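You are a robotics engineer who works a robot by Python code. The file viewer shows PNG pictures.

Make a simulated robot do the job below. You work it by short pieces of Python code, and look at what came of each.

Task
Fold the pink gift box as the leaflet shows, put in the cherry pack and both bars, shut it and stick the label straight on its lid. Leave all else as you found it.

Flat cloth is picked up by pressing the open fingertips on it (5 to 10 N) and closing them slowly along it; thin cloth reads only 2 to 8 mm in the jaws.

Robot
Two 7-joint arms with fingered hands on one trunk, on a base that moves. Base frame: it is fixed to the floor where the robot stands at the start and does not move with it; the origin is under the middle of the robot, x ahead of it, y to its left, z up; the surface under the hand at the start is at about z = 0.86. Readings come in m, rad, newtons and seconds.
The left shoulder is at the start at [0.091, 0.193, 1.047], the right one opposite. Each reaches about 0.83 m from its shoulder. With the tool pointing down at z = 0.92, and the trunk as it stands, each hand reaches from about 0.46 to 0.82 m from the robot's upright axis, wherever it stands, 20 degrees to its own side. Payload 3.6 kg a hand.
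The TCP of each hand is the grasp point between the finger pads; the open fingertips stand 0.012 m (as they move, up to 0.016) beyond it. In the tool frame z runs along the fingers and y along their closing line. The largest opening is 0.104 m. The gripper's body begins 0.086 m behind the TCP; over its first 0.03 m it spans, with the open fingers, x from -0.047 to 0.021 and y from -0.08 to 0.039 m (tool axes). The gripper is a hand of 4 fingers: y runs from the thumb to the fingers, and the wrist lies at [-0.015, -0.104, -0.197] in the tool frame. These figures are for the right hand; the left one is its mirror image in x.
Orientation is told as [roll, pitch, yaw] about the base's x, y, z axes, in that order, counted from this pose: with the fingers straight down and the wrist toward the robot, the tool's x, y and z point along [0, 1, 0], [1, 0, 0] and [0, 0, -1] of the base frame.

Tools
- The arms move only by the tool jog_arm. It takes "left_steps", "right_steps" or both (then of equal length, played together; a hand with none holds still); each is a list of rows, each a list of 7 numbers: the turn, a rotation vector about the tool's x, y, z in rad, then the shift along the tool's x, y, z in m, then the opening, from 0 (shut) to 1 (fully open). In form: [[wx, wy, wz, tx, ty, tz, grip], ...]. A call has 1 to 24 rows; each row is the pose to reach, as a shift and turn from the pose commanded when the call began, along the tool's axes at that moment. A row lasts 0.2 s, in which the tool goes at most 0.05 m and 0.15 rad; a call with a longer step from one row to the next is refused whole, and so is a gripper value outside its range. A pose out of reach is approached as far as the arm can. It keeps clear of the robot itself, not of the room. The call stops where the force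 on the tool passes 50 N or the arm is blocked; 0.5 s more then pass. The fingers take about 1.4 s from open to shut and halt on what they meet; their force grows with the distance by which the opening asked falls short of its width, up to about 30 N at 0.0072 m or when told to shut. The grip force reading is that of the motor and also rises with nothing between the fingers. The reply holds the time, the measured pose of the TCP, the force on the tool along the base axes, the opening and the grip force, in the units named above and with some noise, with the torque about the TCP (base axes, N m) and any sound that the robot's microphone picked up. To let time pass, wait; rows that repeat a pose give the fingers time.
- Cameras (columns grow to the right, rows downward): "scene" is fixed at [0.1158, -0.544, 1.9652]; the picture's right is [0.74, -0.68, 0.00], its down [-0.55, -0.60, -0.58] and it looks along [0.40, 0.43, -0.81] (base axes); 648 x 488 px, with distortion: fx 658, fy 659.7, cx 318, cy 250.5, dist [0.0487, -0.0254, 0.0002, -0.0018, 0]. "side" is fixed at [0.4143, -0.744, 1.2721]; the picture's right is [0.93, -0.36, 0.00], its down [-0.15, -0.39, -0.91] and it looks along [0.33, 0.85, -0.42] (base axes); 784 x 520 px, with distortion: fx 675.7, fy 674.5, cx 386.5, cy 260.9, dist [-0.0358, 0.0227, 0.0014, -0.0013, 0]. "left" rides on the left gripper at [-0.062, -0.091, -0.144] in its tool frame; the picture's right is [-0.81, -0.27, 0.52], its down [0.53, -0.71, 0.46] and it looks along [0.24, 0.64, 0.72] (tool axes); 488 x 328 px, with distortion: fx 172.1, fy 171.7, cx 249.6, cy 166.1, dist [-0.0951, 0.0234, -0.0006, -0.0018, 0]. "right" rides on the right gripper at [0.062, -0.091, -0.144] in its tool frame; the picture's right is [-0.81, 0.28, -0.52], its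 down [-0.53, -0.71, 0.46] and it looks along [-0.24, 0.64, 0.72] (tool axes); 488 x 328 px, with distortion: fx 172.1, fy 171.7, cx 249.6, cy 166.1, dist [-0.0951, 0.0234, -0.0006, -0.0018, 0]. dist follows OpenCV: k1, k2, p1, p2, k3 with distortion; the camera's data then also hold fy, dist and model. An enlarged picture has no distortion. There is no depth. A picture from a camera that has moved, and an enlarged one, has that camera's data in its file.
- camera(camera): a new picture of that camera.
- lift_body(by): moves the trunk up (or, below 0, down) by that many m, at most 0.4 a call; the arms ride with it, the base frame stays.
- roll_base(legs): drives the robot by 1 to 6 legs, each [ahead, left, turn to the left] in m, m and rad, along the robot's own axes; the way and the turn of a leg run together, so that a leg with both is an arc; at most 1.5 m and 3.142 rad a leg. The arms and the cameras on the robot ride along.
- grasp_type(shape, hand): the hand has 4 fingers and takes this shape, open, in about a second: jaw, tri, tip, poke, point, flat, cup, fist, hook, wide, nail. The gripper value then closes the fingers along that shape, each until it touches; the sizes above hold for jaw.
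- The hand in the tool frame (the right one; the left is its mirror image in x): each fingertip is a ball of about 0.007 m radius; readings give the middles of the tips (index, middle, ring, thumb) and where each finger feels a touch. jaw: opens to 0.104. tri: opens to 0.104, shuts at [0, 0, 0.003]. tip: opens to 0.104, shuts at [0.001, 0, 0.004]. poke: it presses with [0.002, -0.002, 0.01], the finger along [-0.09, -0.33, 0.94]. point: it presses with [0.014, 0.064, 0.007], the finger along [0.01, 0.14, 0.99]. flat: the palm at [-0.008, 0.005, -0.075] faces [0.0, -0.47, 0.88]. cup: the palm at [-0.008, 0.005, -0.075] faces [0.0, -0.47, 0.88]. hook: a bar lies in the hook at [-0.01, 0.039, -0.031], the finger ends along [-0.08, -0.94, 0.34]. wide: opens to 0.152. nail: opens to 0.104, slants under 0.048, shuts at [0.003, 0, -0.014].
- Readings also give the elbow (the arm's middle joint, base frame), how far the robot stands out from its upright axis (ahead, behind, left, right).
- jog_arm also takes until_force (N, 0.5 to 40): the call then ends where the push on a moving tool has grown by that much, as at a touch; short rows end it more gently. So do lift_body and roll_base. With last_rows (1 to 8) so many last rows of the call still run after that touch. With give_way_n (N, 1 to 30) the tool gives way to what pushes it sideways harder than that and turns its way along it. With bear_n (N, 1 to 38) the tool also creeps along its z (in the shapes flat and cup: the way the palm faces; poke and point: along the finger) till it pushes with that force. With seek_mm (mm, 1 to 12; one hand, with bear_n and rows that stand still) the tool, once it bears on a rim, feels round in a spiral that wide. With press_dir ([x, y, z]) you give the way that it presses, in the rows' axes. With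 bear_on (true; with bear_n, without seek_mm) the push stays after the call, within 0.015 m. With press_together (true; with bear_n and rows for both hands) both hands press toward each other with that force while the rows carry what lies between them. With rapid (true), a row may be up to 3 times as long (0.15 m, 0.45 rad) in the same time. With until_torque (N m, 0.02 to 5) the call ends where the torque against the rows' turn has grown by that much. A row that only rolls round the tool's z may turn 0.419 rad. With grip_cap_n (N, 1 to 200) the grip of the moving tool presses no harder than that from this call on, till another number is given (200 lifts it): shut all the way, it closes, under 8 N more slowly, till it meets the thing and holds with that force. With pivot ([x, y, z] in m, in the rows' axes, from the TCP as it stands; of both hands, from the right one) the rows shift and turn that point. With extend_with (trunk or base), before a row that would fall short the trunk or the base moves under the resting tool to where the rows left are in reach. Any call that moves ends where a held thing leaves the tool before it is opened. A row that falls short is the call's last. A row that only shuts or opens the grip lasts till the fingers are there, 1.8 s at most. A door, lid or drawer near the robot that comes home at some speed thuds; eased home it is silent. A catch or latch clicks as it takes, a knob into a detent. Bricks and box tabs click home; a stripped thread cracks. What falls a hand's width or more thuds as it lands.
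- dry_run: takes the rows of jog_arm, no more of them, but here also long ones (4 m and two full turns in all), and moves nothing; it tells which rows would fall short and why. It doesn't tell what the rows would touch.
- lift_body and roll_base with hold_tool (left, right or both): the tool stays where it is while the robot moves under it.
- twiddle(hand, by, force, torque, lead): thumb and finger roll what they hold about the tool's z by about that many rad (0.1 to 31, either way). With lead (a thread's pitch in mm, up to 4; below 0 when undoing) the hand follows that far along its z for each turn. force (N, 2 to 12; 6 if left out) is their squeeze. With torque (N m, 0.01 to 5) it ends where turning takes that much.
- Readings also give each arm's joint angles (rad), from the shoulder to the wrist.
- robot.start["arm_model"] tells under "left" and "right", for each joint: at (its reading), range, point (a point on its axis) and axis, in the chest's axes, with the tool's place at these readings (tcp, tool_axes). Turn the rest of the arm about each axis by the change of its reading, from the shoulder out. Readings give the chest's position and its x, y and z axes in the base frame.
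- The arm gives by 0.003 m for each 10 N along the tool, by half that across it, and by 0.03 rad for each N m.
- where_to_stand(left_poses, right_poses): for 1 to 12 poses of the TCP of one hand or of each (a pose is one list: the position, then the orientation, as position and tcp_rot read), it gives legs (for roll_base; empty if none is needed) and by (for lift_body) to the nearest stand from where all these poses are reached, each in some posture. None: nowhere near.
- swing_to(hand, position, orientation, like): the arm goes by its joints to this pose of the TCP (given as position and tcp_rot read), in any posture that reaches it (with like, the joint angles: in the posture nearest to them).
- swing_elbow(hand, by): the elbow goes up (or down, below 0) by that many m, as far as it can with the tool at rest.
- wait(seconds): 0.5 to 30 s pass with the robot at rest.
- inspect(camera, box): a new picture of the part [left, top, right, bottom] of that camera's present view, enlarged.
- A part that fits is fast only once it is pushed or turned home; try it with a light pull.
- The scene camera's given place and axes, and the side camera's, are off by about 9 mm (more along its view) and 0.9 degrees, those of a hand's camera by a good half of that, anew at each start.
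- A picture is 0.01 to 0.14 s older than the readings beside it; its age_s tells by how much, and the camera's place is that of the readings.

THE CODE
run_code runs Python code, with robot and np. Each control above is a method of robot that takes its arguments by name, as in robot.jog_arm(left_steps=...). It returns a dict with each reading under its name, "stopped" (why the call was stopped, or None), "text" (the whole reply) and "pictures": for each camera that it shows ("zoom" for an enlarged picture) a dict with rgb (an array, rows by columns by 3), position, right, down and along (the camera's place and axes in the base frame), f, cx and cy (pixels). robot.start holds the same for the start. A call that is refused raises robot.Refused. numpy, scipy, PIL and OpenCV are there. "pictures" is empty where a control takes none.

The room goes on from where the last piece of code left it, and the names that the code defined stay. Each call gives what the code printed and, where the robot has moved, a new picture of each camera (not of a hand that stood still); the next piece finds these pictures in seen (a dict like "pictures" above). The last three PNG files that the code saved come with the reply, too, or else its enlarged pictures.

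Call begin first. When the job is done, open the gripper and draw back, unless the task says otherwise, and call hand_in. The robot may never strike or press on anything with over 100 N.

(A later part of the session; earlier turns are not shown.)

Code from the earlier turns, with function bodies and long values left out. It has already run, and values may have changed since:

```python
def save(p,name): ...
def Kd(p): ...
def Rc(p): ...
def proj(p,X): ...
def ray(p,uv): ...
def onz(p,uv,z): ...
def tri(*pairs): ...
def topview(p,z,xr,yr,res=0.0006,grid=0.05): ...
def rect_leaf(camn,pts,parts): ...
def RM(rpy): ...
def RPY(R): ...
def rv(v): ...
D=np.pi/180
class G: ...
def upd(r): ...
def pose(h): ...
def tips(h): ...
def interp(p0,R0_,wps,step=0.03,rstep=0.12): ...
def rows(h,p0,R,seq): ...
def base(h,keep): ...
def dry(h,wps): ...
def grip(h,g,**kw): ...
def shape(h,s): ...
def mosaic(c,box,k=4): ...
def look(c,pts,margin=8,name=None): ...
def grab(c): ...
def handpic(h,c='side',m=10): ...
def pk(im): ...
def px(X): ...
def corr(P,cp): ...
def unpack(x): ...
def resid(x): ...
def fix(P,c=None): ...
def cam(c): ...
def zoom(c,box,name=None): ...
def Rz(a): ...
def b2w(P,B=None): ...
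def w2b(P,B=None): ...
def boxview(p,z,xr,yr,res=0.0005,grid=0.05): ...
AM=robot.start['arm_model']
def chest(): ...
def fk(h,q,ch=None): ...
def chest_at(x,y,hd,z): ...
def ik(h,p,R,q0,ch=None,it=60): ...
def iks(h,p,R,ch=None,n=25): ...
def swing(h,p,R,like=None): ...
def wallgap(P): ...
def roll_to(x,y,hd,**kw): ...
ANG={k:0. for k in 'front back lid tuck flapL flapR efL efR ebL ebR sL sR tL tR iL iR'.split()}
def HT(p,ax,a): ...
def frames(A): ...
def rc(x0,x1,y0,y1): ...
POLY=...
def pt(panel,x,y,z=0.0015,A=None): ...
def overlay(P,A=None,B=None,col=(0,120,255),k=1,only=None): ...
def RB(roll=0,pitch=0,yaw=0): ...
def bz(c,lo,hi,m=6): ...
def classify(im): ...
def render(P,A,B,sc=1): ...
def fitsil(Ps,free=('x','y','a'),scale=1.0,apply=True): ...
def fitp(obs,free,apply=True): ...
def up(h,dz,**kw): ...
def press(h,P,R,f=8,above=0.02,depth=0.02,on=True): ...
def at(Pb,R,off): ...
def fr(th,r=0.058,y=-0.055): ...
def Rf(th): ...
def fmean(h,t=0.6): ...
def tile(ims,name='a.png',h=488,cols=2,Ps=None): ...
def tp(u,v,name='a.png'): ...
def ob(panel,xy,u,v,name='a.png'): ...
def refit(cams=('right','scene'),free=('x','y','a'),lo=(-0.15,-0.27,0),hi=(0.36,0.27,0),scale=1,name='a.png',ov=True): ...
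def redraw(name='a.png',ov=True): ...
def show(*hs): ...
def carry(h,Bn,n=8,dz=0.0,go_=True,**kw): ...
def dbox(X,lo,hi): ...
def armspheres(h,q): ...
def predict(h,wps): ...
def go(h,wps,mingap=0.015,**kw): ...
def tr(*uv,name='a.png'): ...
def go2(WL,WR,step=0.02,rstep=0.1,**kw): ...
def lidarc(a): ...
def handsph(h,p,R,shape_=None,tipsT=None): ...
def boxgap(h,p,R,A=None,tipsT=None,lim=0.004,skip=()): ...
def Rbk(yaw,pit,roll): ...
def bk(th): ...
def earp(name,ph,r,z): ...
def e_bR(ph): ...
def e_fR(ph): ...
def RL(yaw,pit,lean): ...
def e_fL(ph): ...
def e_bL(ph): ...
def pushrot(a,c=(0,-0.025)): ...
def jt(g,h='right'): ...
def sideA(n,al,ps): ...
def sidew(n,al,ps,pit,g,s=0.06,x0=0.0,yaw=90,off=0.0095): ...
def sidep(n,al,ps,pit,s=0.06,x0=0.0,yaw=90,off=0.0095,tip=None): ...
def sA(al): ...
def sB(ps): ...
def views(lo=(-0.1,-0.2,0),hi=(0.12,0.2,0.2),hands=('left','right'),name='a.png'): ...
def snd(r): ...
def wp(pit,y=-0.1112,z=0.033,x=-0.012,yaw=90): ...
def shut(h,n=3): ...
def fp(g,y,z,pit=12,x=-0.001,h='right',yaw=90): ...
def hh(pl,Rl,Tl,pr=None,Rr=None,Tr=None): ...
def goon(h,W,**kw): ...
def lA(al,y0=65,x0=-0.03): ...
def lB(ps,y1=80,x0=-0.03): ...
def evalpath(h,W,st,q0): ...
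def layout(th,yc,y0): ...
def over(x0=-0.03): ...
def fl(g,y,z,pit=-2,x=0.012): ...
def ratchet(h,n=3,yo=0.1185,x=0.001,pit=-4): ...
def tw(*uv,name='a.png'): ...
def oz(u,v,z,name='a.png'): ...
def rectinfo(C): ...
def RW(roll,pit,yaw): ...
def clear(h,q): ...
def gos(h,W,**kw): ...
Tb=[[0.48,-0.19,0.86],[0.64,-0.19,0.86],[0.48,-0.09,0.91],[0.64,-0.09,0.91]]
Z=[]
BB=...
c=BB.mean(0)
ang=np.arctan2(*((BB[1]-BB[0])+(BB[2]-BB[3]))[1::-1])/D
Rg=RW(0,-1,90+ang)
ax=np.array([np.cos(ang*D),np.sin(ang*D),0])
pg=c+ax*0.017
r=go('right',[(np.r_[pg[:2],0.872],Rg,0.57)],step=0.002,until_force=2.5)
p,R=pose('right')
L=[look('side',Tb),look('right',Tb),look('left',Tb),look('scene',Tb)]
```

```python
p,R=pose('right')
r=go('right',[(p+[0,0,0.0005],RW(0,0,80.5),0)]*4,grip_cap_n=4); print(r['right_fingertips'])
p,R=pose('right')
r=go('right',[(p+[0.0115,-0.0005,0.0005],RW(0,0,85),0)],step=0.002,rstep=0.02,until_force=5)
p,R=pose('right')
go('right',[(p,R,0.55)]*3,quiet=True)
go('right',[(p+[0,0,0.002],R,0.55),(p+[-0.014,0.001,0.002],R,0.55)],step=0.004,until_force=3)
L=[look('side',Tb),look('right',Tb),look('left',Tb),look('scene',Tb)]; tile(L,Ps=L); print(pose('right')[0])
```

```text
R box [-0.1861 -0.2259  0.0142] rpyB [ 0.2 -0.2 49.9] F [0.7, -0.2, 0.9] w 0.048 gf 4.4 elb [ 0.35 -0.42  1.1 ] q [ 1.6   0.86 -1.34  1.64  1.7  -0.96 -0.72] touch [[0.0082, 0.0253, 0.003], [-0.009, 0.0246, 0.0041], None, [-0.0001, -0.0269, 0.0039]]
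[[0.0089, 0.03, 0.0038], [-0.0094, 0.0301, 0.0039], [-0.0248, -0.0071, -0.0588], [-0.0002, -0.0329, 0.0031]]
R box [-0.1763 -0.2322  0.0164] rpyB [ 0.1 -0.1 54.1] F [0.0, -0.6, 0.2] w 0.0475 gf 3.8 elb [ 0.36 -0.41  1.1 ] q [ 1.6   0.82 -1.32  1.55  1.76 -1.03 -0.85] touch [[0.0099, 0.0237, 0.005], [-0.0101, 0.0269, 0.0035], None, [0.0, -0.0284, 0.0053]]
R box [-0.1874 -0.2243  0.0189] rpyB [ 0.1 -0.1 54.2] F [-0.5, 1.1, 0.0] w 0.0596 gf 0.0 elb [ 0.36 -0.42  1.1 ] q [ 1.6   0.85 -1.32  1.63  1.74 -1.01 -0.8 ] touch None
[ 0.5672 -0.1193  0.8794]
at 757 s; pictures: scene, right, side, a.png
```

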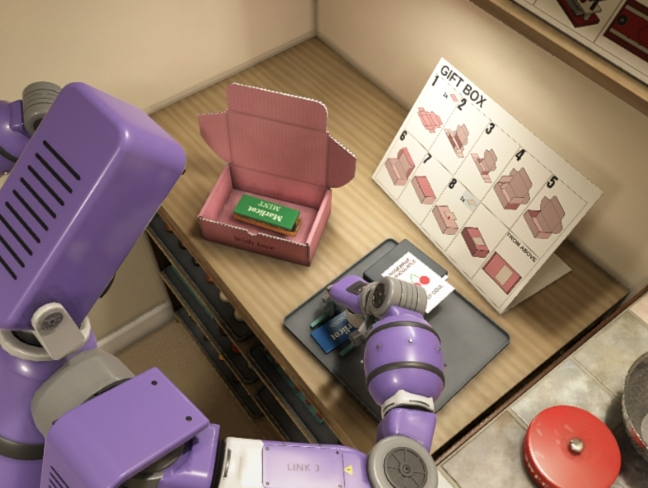

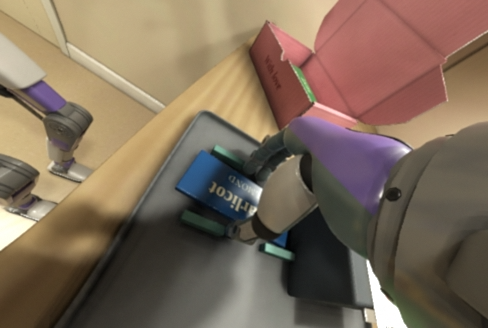

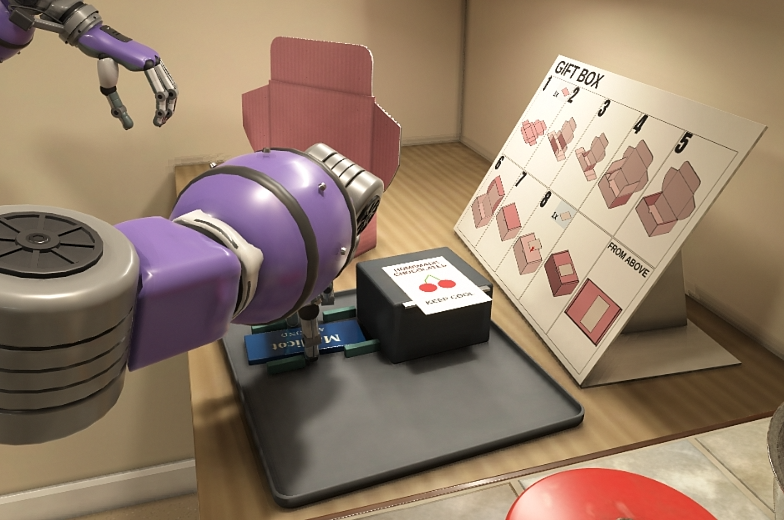

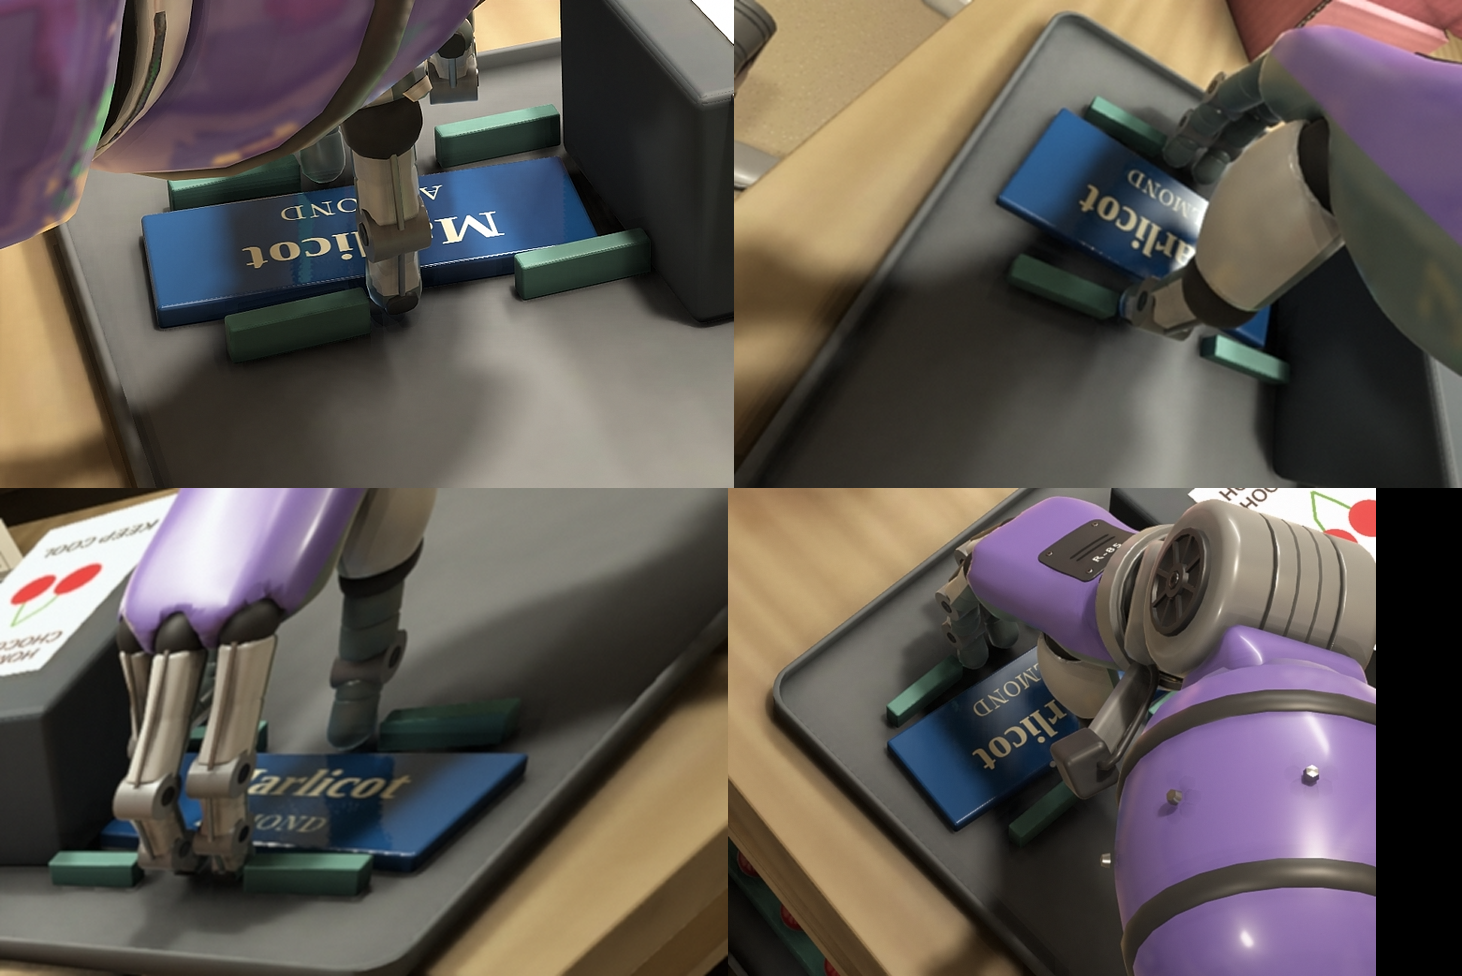

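```python
p,R=pose('right'); Rg=RW(0,0,85)
r=go('right',[(np.array([0.5665,-0.119,0.872]),Rg,0.55)],step=0.002,until_force=2.5,quiet=True)
p,R=pose('right')
r=go('right',[(p,Rg,0.55)]+[(p,Rg,0)]*3,grip_cap_n=4,bear_n=3); print(r['right_fingertips'])
p,R=pose('right')
r=gos('right',[(p+[0,0,0.006],Rg,0),(np.array([0.565,-0.119,0.8915]),Rg,0),(np.array([0.563,-0.118,0.8915]),RW(0,0,38),0),(np.array([0.563,-0.118,0.887]),RW(0,0,38),0)],step=0.008,rstep=0.13)
print(pose('right')[0])
L=[look('side',Tb),look('right',Tb),look('left',Tb),look('scene',Tb)]; tile(L,Ps=L)
```

```text
R box [-0.1883 -0.2249  0.0156] rpyB [ 0.1 -0.1 54.2] F [-0.2, 1.2, 2.3] w 0.0481 gf 4.2 elb [ 0.36 -0.42  1.1 ] q [ 1.59  0.85 -1.32  1.62  1.73 -1.01 -0.81] touch [[0.0097, 0.0277, 0.0076], [-0.0091, 0.0259, 0.004], None, [0.0017, -0.0288, 0.006]]
[[0.0092, 0.0312, 0.0038], [-0.0083, 0.0308, 0.0038], [-0.0245, -0.0045, -0.0621], [0.0003, -0.0323, 0.0035]]
R box [-0.1896 -0.2202  0.0266] rpyB [-0.2 -0.1  7. ] F [-1.1, -0.5, 3.6] w 0.0477 gf 4.8 elb [ 0.33 -0.44  1.1 ] q [ 1.55  0.94 -1.34  2.    0.92 -0.96  0.55] touch [[0.0085, 0.026, 0.0038], [-0.0085, 0.0265, 0.0038], None, [0.0009, -0.0267, 0.0039]]
[ 0.5632 -0.1169  0.8871]
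at 762 s; pictures: scene, right, side, a.png
```

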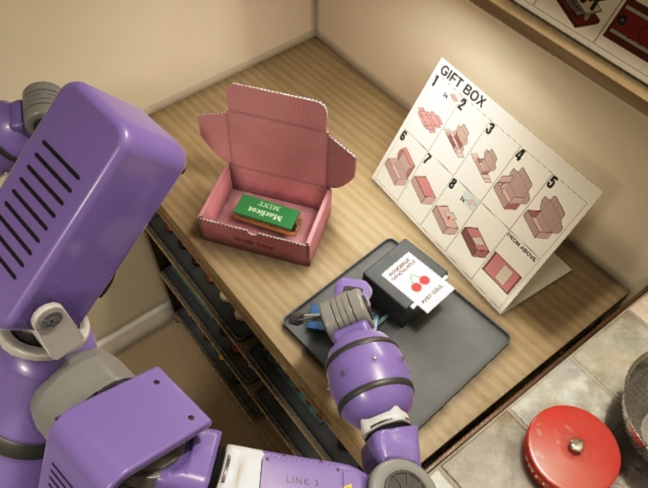

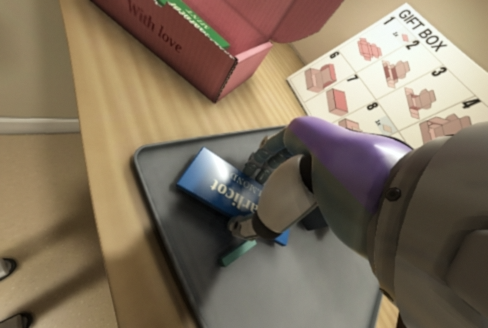

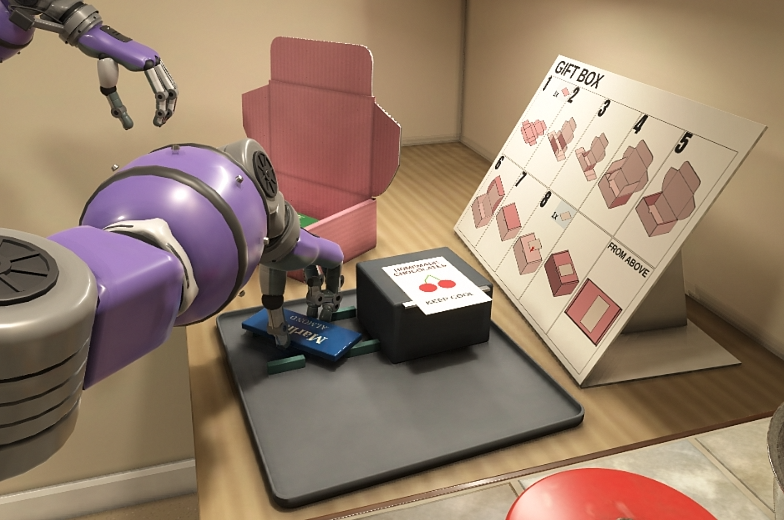

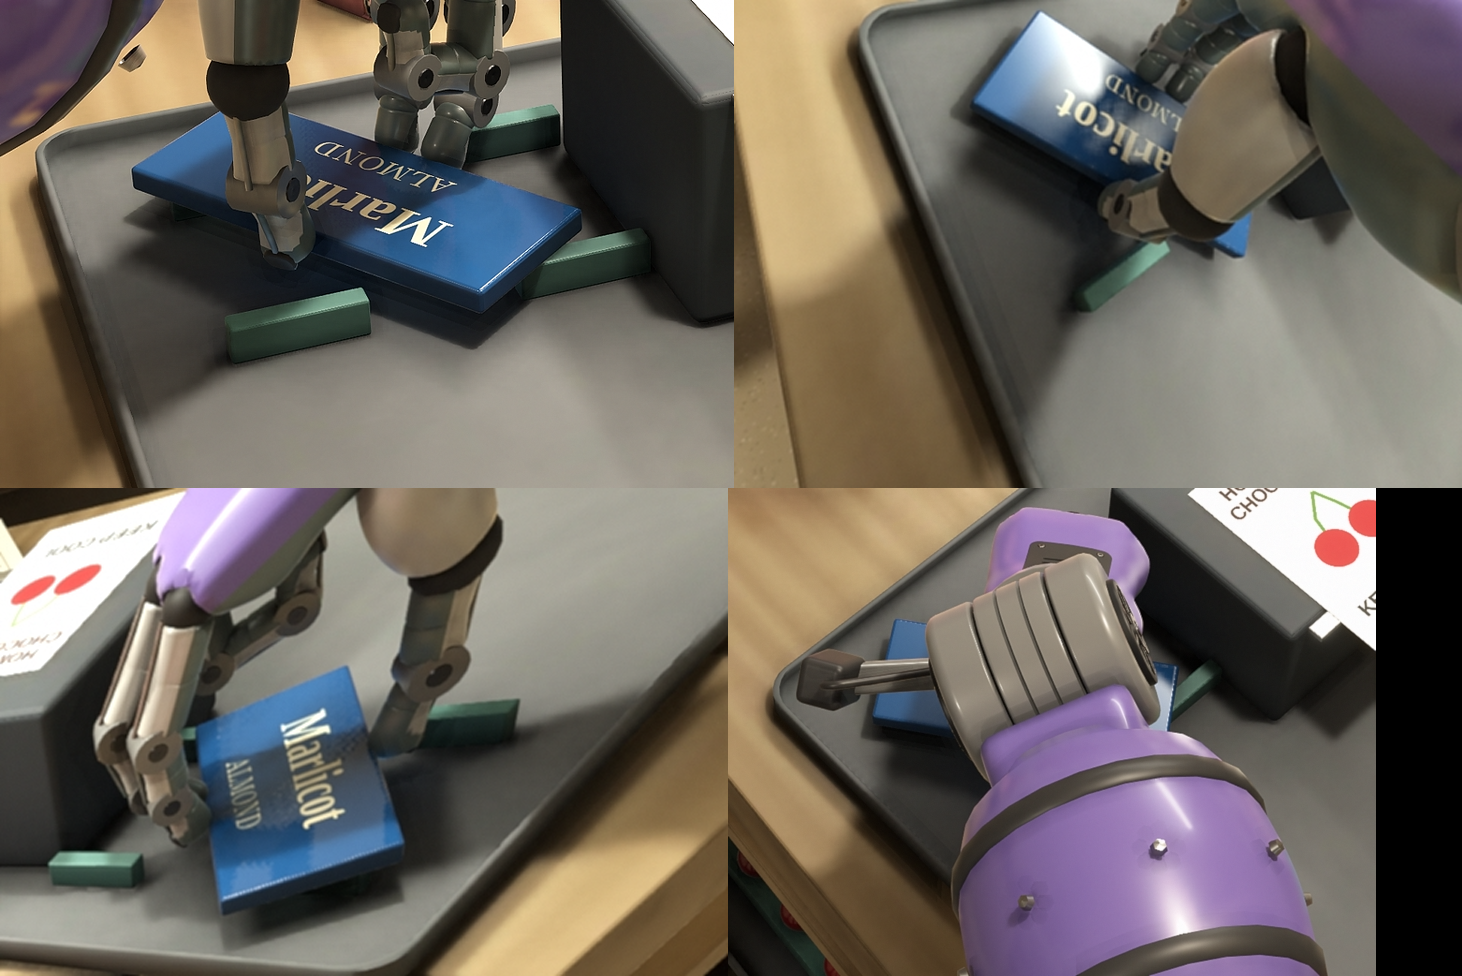

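```python
p,R=pose('right'); Rg=RW(0,0,38)
go('right',[(p+[0,0,0.0005],Rg,0.55)]*3,quiet=True)
top=tw((132,170),(972,100),(403,845))[2]; print('bar top',top)
r=gos('right',[(np.array([p[0],p[1],0.8812]),Rg,0.55)]*2,step=0.003,until_force=3); print(pose('right')[0])
r=upd(robot.jog_arm(right_steps=[[0,0,0,0,0,0,0]]*4,grip_cap_n=7)); G.grip['right']=0; show('right')
p,R=pose('right')
r=gos('right',[(p+[0,0,0.012],R,0)],step=0.004)
r=upd(robot.wait(seconds=1.5)); show('right')
L=[look('side',Tb),look('left',Tb)]; tile(L,Ps=L)
```

```text
bar top 0.8847181464438718
R box [-0.1898 -0.2207  0.0205] rpyB [-0.1  0.   7. ] F [-0.6, 0.1, -0.1] w 0.0574 gf 0.1 elb [ 0.33 -0.44  1.1 ] q [ 1.53  0.94 -1.35  1.99  0.92 -0.95  0.55] touch None
[ 0.5633 -0.1174  0.881 ]
R box [-0.1897 -0.2206  0.0206] rpyB [-0.1 -0.1  7. ] F [0.1, -0.1, -0.2] w 0.0465 gf 7.3 elb [ 0.33 -0.44  1.1 ] q [ 1.53  0.94 -1.35  1.99  0.92 -0.95  0.55] touch [[0.0084, 0.0258, 0.004], [-0.0086, 0.0252, 0.0043], None, [0.0007, -0.0272, 0.003]]
R box [-0.1896 -0.2205  0.0332] rpyB [-0.1 -0.1  7. ] F [-0.5, -0.8, -0.9] w 0.0463 gf 7.2 elb [ 0.34 -0.44  1.11] q [ 1.56  0.94 -1.33  2.    0.94 -0.98  0.55] touch [[0.0087, 0.0248, 0.0043], [-0.0096, 0.0245, 0.0035], None, [-0.0003, -0.0272, 0.0026]]
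R box [-0.1895 -0.2204  0.0332] rpyB [-0.1 -0.1  7. ] F [0.2, -0.1, -1.0] w 0.0463 gf 7.0 elb [ 0.34 -0.44  1.11] q [ 1.56  0.94 -1.33  2.    0.94 -0.98  0.55] touch [[0.0087, 0.0254, 0.0039], [-0.0087, 0.0251, 0.0038], None, [-0.0002, -0.0267, 0.0027]]
at 768 s; pictures: scene, right, side, a.png
```

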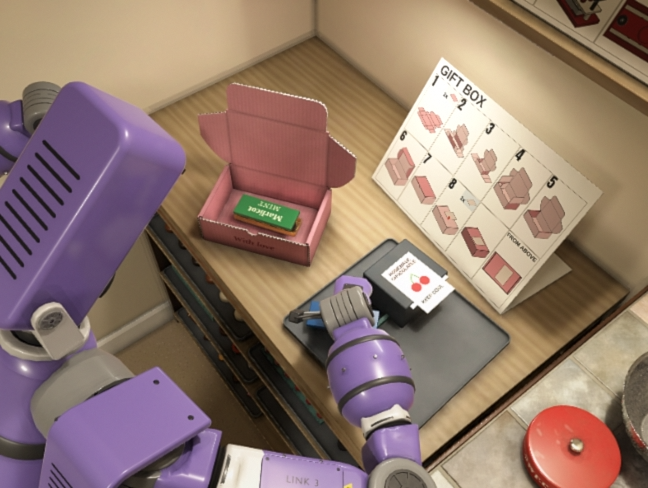

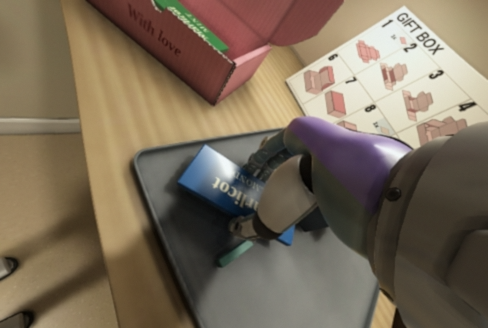

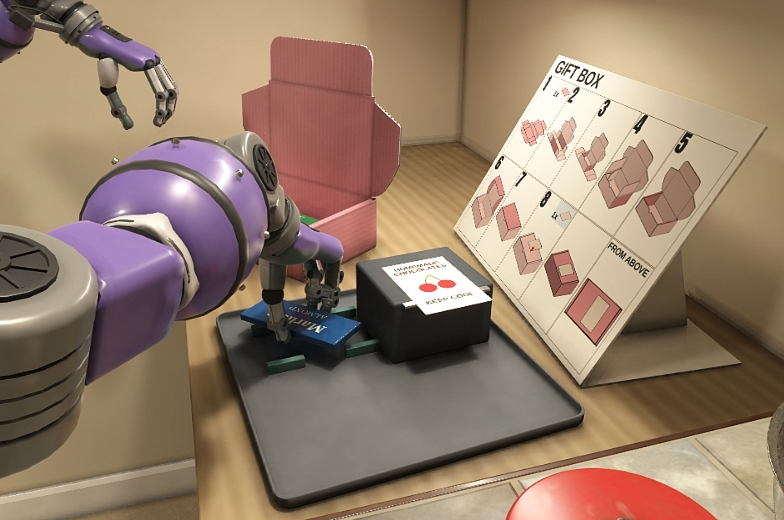

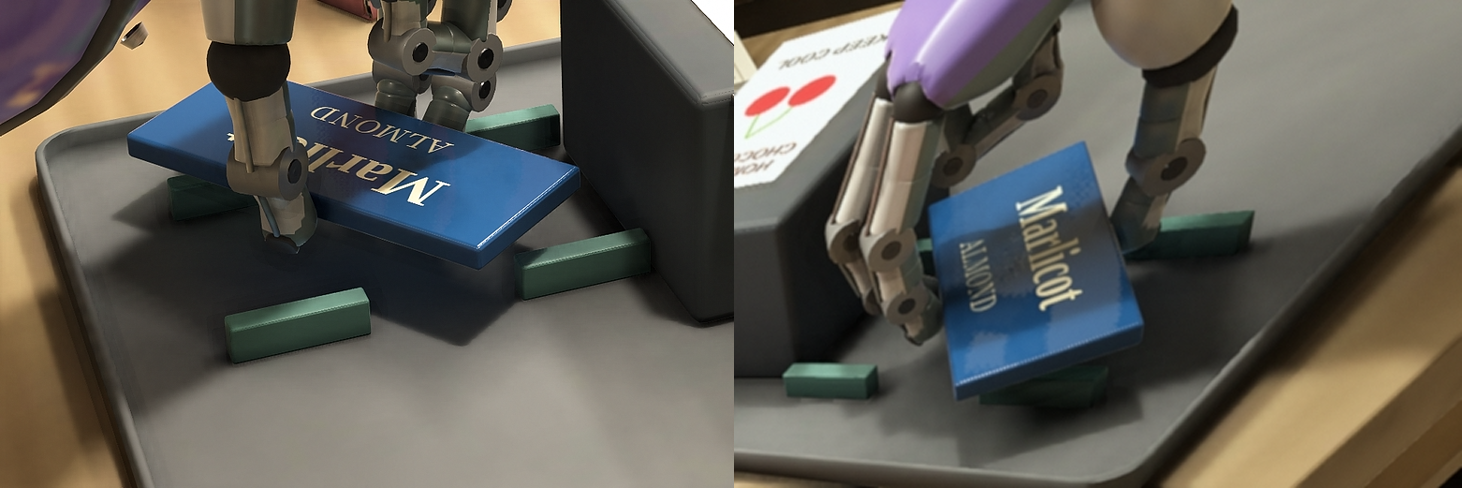

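```python
Rb=RB(0,0,-2.5)
gos('right',[(np.array([0.553,-0.112,0.915]),RW(0,0,35),0),(np.array([0.545,-0.09,0.965]),RW(0,0,32),0),(np.array([0.575,0.06,0.965]),Rb,0),(b2w([0.008,0.001,0.098]),Rb,0)],step=0.016)
gos('right',[(b2w([0.009,0.001,0.07]),Rb,0)],step=0.008,until_force=3)
L=[bz('side',(-0.06,-0.1,0.02),(0.07,0.1,0.1)),bz('left',(-0.05,-0.1,0.02),(0.07,0.1,0.1)),bz('right',(-0.05,-0.05,0.02),(0.06,0.1,0.09))]; tile(L,Ps=L,h=560)
```

```text
R box [0.0074 0.0028 0.0981] rpyB [ 0.1  0.3 -2. ] F [0.7, 0.1, -1.1] w 0.0463 gf 7.2 elb [ 0.43 -0.16  1.13] q [ 1.79 -0.03 -1.35  1.25  0.81 -1.26  0.84] touch [[0.0086, 0.025, 0.0045], [-0.0087, 0.025, 0.0039], None, [0.0001, -0.027, 0.0029]]
R box [ 0.0099 -0.0004  0.0697] rpyB [ 0.1  0.1 -2.4] F [-0.9, 0.2, -1.3] w 0.0463 gf 7.5 elb [ 0.43 -0.16  1.11] q [ 1.76 -0.03 -1.39  1.22  0.78 -1.2   0.86] touch [[0.0096, 0.0262, 0.0044], [-0.009, 0.0248, 0.0032], None, [-0.0002, -0.0269, 0.0031]]
at 775 s; pictures: scene, right, side, a.png
```

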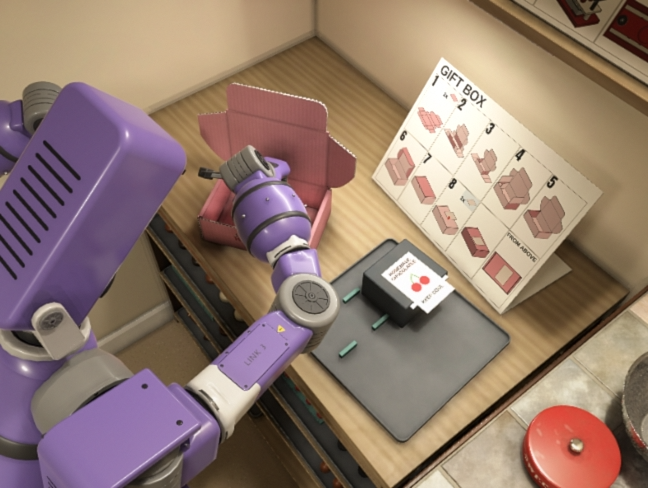

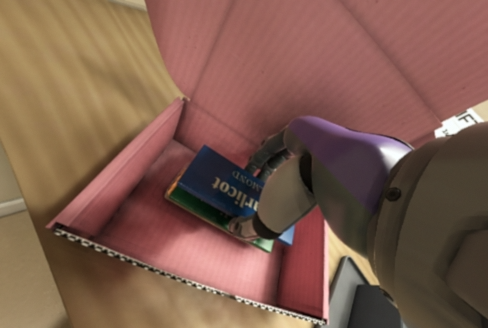

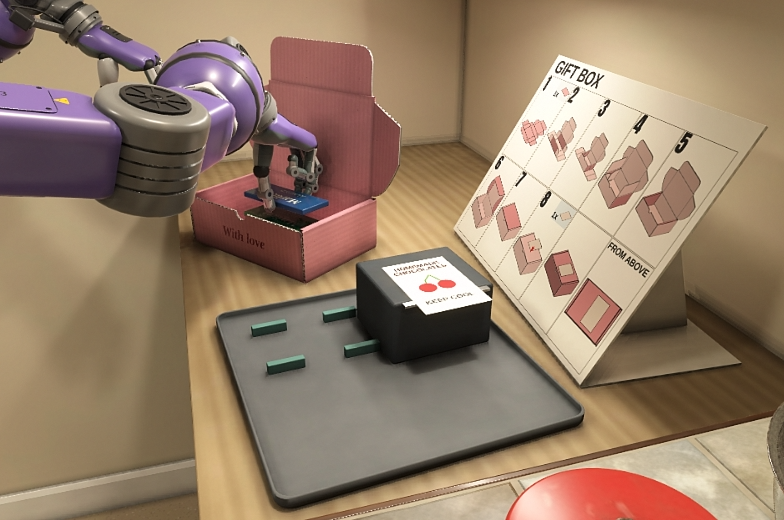

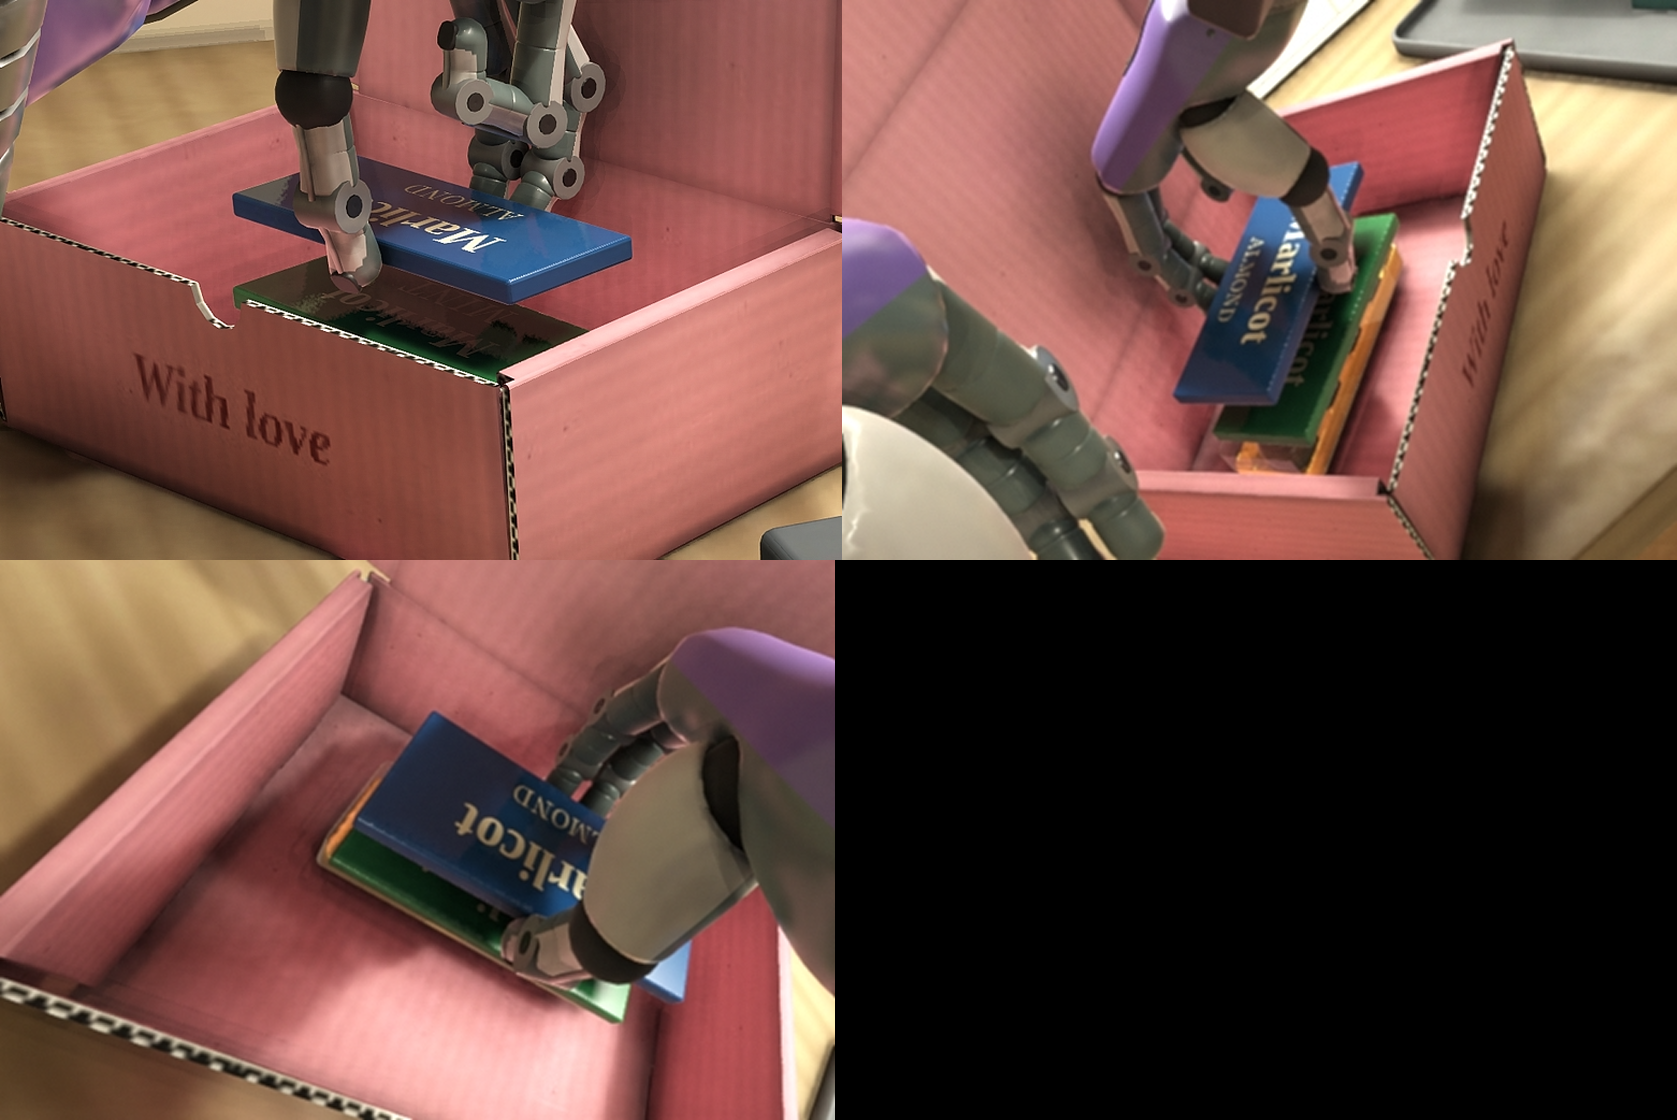

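```python
bl=w2b(tw((233,197),(1272,395),(355,820))); gr=w2b(tw((233,288),(1312,438),(329,852))); print(bl,gr)
p,R=pose('right'); pb=w2b(p); tgt=pb+np.r_[np.clip((gr-bl)[:2],-0.004,0.004),0]; print(tgt)
gos('right',[(b2w([tgt[0],tgt[1],0.058]),Rb,0)],step=0.004,until_force=2.5)
r=go('right',[(b2w([tgt[0],tgt[1],0.041]),Rb,0)],step=0.0015,until_force=2)
p,R=pose('right'); pb=w2b(p)
if pb[2]<0.051:
    go('right',[(b2w(pb+[-0.001,0,0]),R,0.5),(b2w(pb+[-0.001,0,0]),R,0.56),(b2w(pb+[-0.001,0,0]),R,0.56)])
    goon('right',[(b2w(pb+[-0.001,0,0.025]),R,0.56),(b2w(pb+[-0.012,0,0.085]),R,0.56)],step=0.008)
L=[bz('side',(-0.09,-0.13,0),(0.09,0.13,0.1)),bz('left',(-0.08,-0.12,0),(0.08,0.12,0.1)),bz('right',(-0.08,-0.05,0),(0.08,0.12,0.1))]; G.Ps=L; redraw(ov=False)
```

```text
[-0.0149  0.0673  0.0714] [-0.0175  0.0687  0.0408]
[0.0073 0.001  0.0697]
R box [0.0058 0.0027 0.0579] rpyB [ 0.2 -0.4 -2.9] F [0.2, 0.6, -0.9] w 0.0463 gf 7.1 elb [ 0.43 -0.16  1.1 ] q [ 1.73 -0.02 -1.4   1.24  0.74 -1.19  0.9 ] touch [[0.0081, 0.0255, 0.0037], [-0.0098, 0.0249, 0.004], None, [-0.0002, -0.0271, 0.0027]]
R box [ 0.0062 -0.      0.0475] rpyB [-0.1 -0.1 -2.7] F [0.0, -0.4, 0.5] w 0.0462 gf 7.2 elb [ 0.43 -0.16  1.1 ] q [ 1.72 -0.03 -1.41  1.22  0.74 -1.18  0.88] touch [[0.0084, 0.0251, 0.0038], [-0.0085, 0.0246, 0.0041], None, [-0.0003, -0.0272, 0.0041]]
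   >> stopped in row 11 (right hand): the force on the tool changed by as much as was asked; the commanded pose now lies on the row's line, as far along as the tool got []
R box [ 0.0055 -0.0002  0.0482] rpyB [-0.2 -0.2 -2.2] F [-0.4, 0.4, 0.3] w 0.0583 gf 0.0 elb [ 0.43 -0.16  1.1 ] q [ 1.71 -0.02 -1.41  1.23  0.74 -1.18  0.88] touch None
R box [-0.0032  0.0013  0.1309] rpyB [-0.1 -0.1 -2.7] F [0.6, -0.7, 0.2] w 0.0586 gf 0.0 elb [ 0.44 -0.17  1.14] q [ 1.83  0.   -1.31  1.34  0.82 -1.35  0.87] touch None
at 783 s; pictures: scene, right, side, a.png
```

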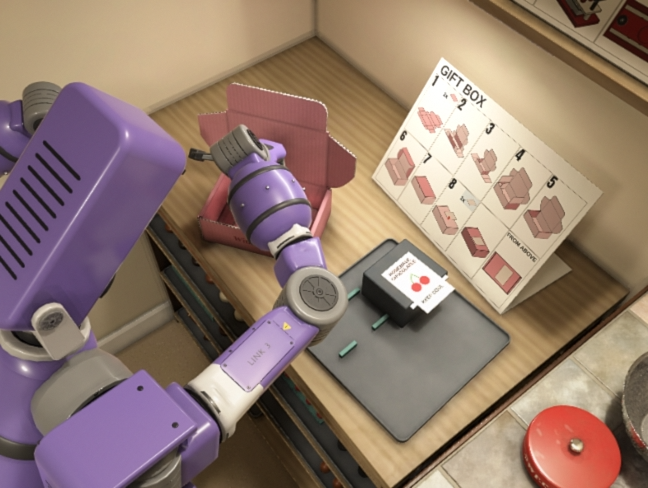

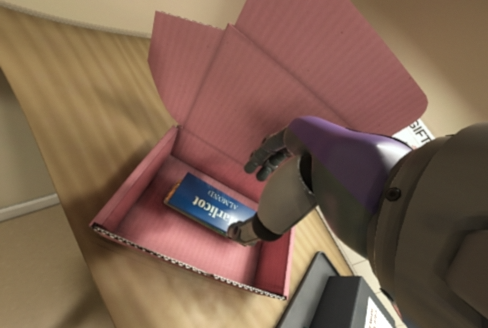

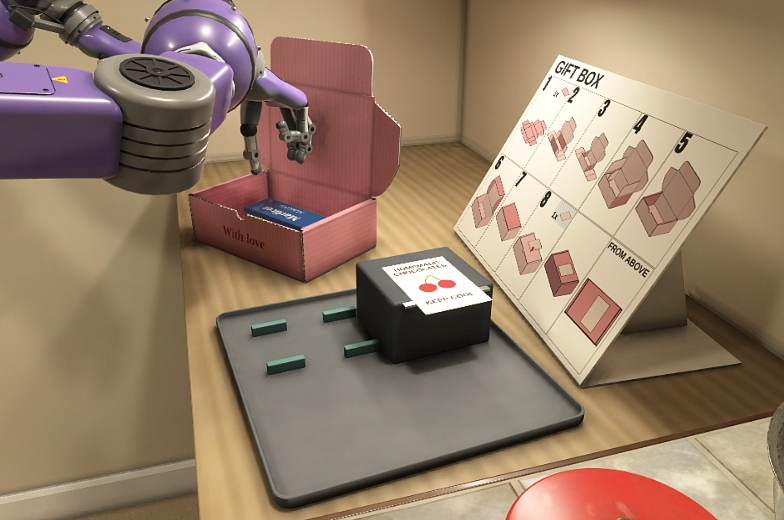

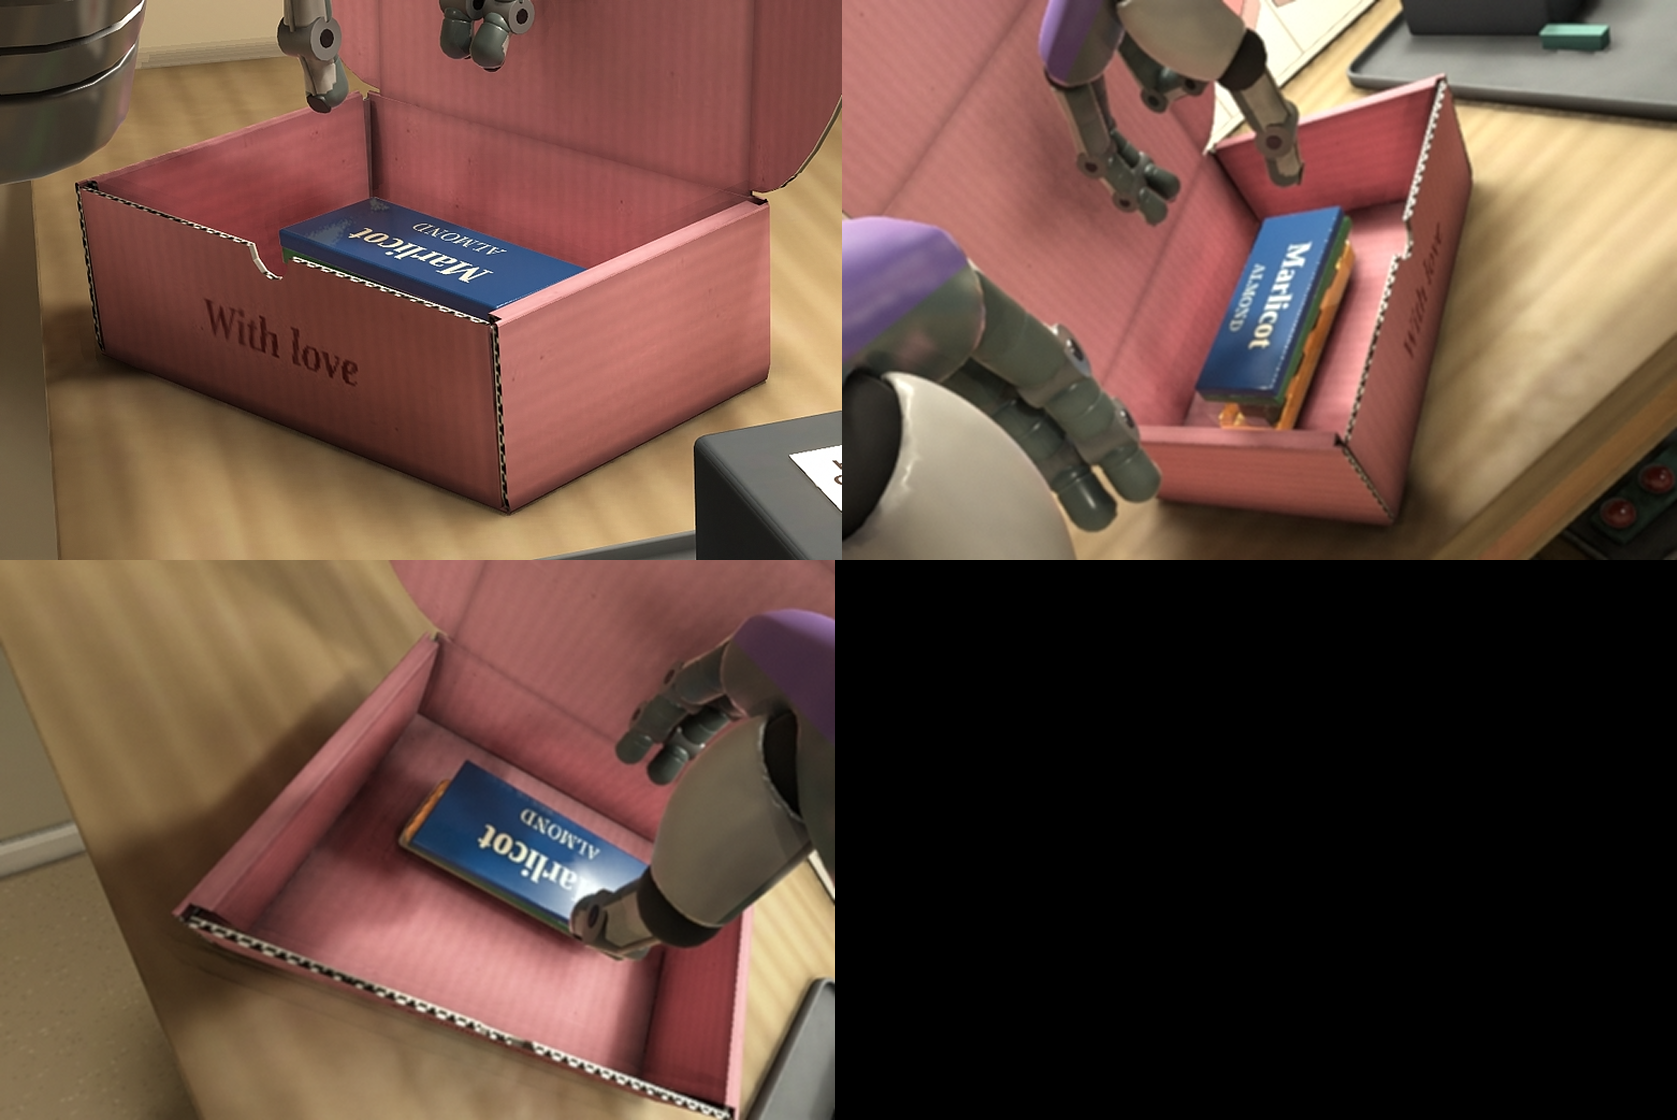

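```python
print(POLY['flapR'],POLY['tuck'],POLY['lid'],ANG); print(np.round(np.array(AM['right']['range']),2).T)
go('right',[(b2w([-0.1,-0.14,0.17]),RB(0,-10,10),0.6)],step=0.03,quiet=True,grip_cap_n=200)
L=[bz('scene',(-0.08,-0.18,0),(0.1,0.18,0.29)),bz('side',(-0.08,-0.18,0),(0.1,0.18,0.29)),bz('right',(0.07,-0.18,0.07),(0.1,0.18,0.29)),bz('left',(0.07,-0.18,0.07),(0.1,0.18,0.29))]; G.Ps=L; redraw()
```

```text
[(0.15, -0.104), (0.154, -0.12), (0.166, -0.137), (0.186, -0.153), (0.212, -0.169), (0.263, -0.169), (0.286, -0.104)] [(0.2925, -0.1), (0.342, -0.1), (0.355, -0.093), (0.36, -0.08), (0.36, 0.08), (0.355, 0.093), (0.342, 0.1), (0.2925, 0.1)] [(0.147, -0.105), (0.2925, -0.105), (0.2925, 0.105), (0.147, 0.105)] {'front': np.float64(88.73246781237764), 'back': np.float64(89.41007044715228), 'lid': -3, 'tuck': 0.0, 'flapL': 0.0, 'flapR': np.float64(15.472014269500566), 'efL': 90, 'efR': 90, 'ebL': 90, 'ebR': 90, 'sL': 90, 'sR': 90, 'tL': 90, 'tR': 88, 'iL': 90, 'iR': 92}
[[-1.15 -0.4  -2.57  0.03 -2.86 -2.01 -3.  ]
 [ 2.97  2.57  2.57  2.51  2.86  2.01  3.  ]]
at 785 s; pictures: scene, right, side, a.png
```

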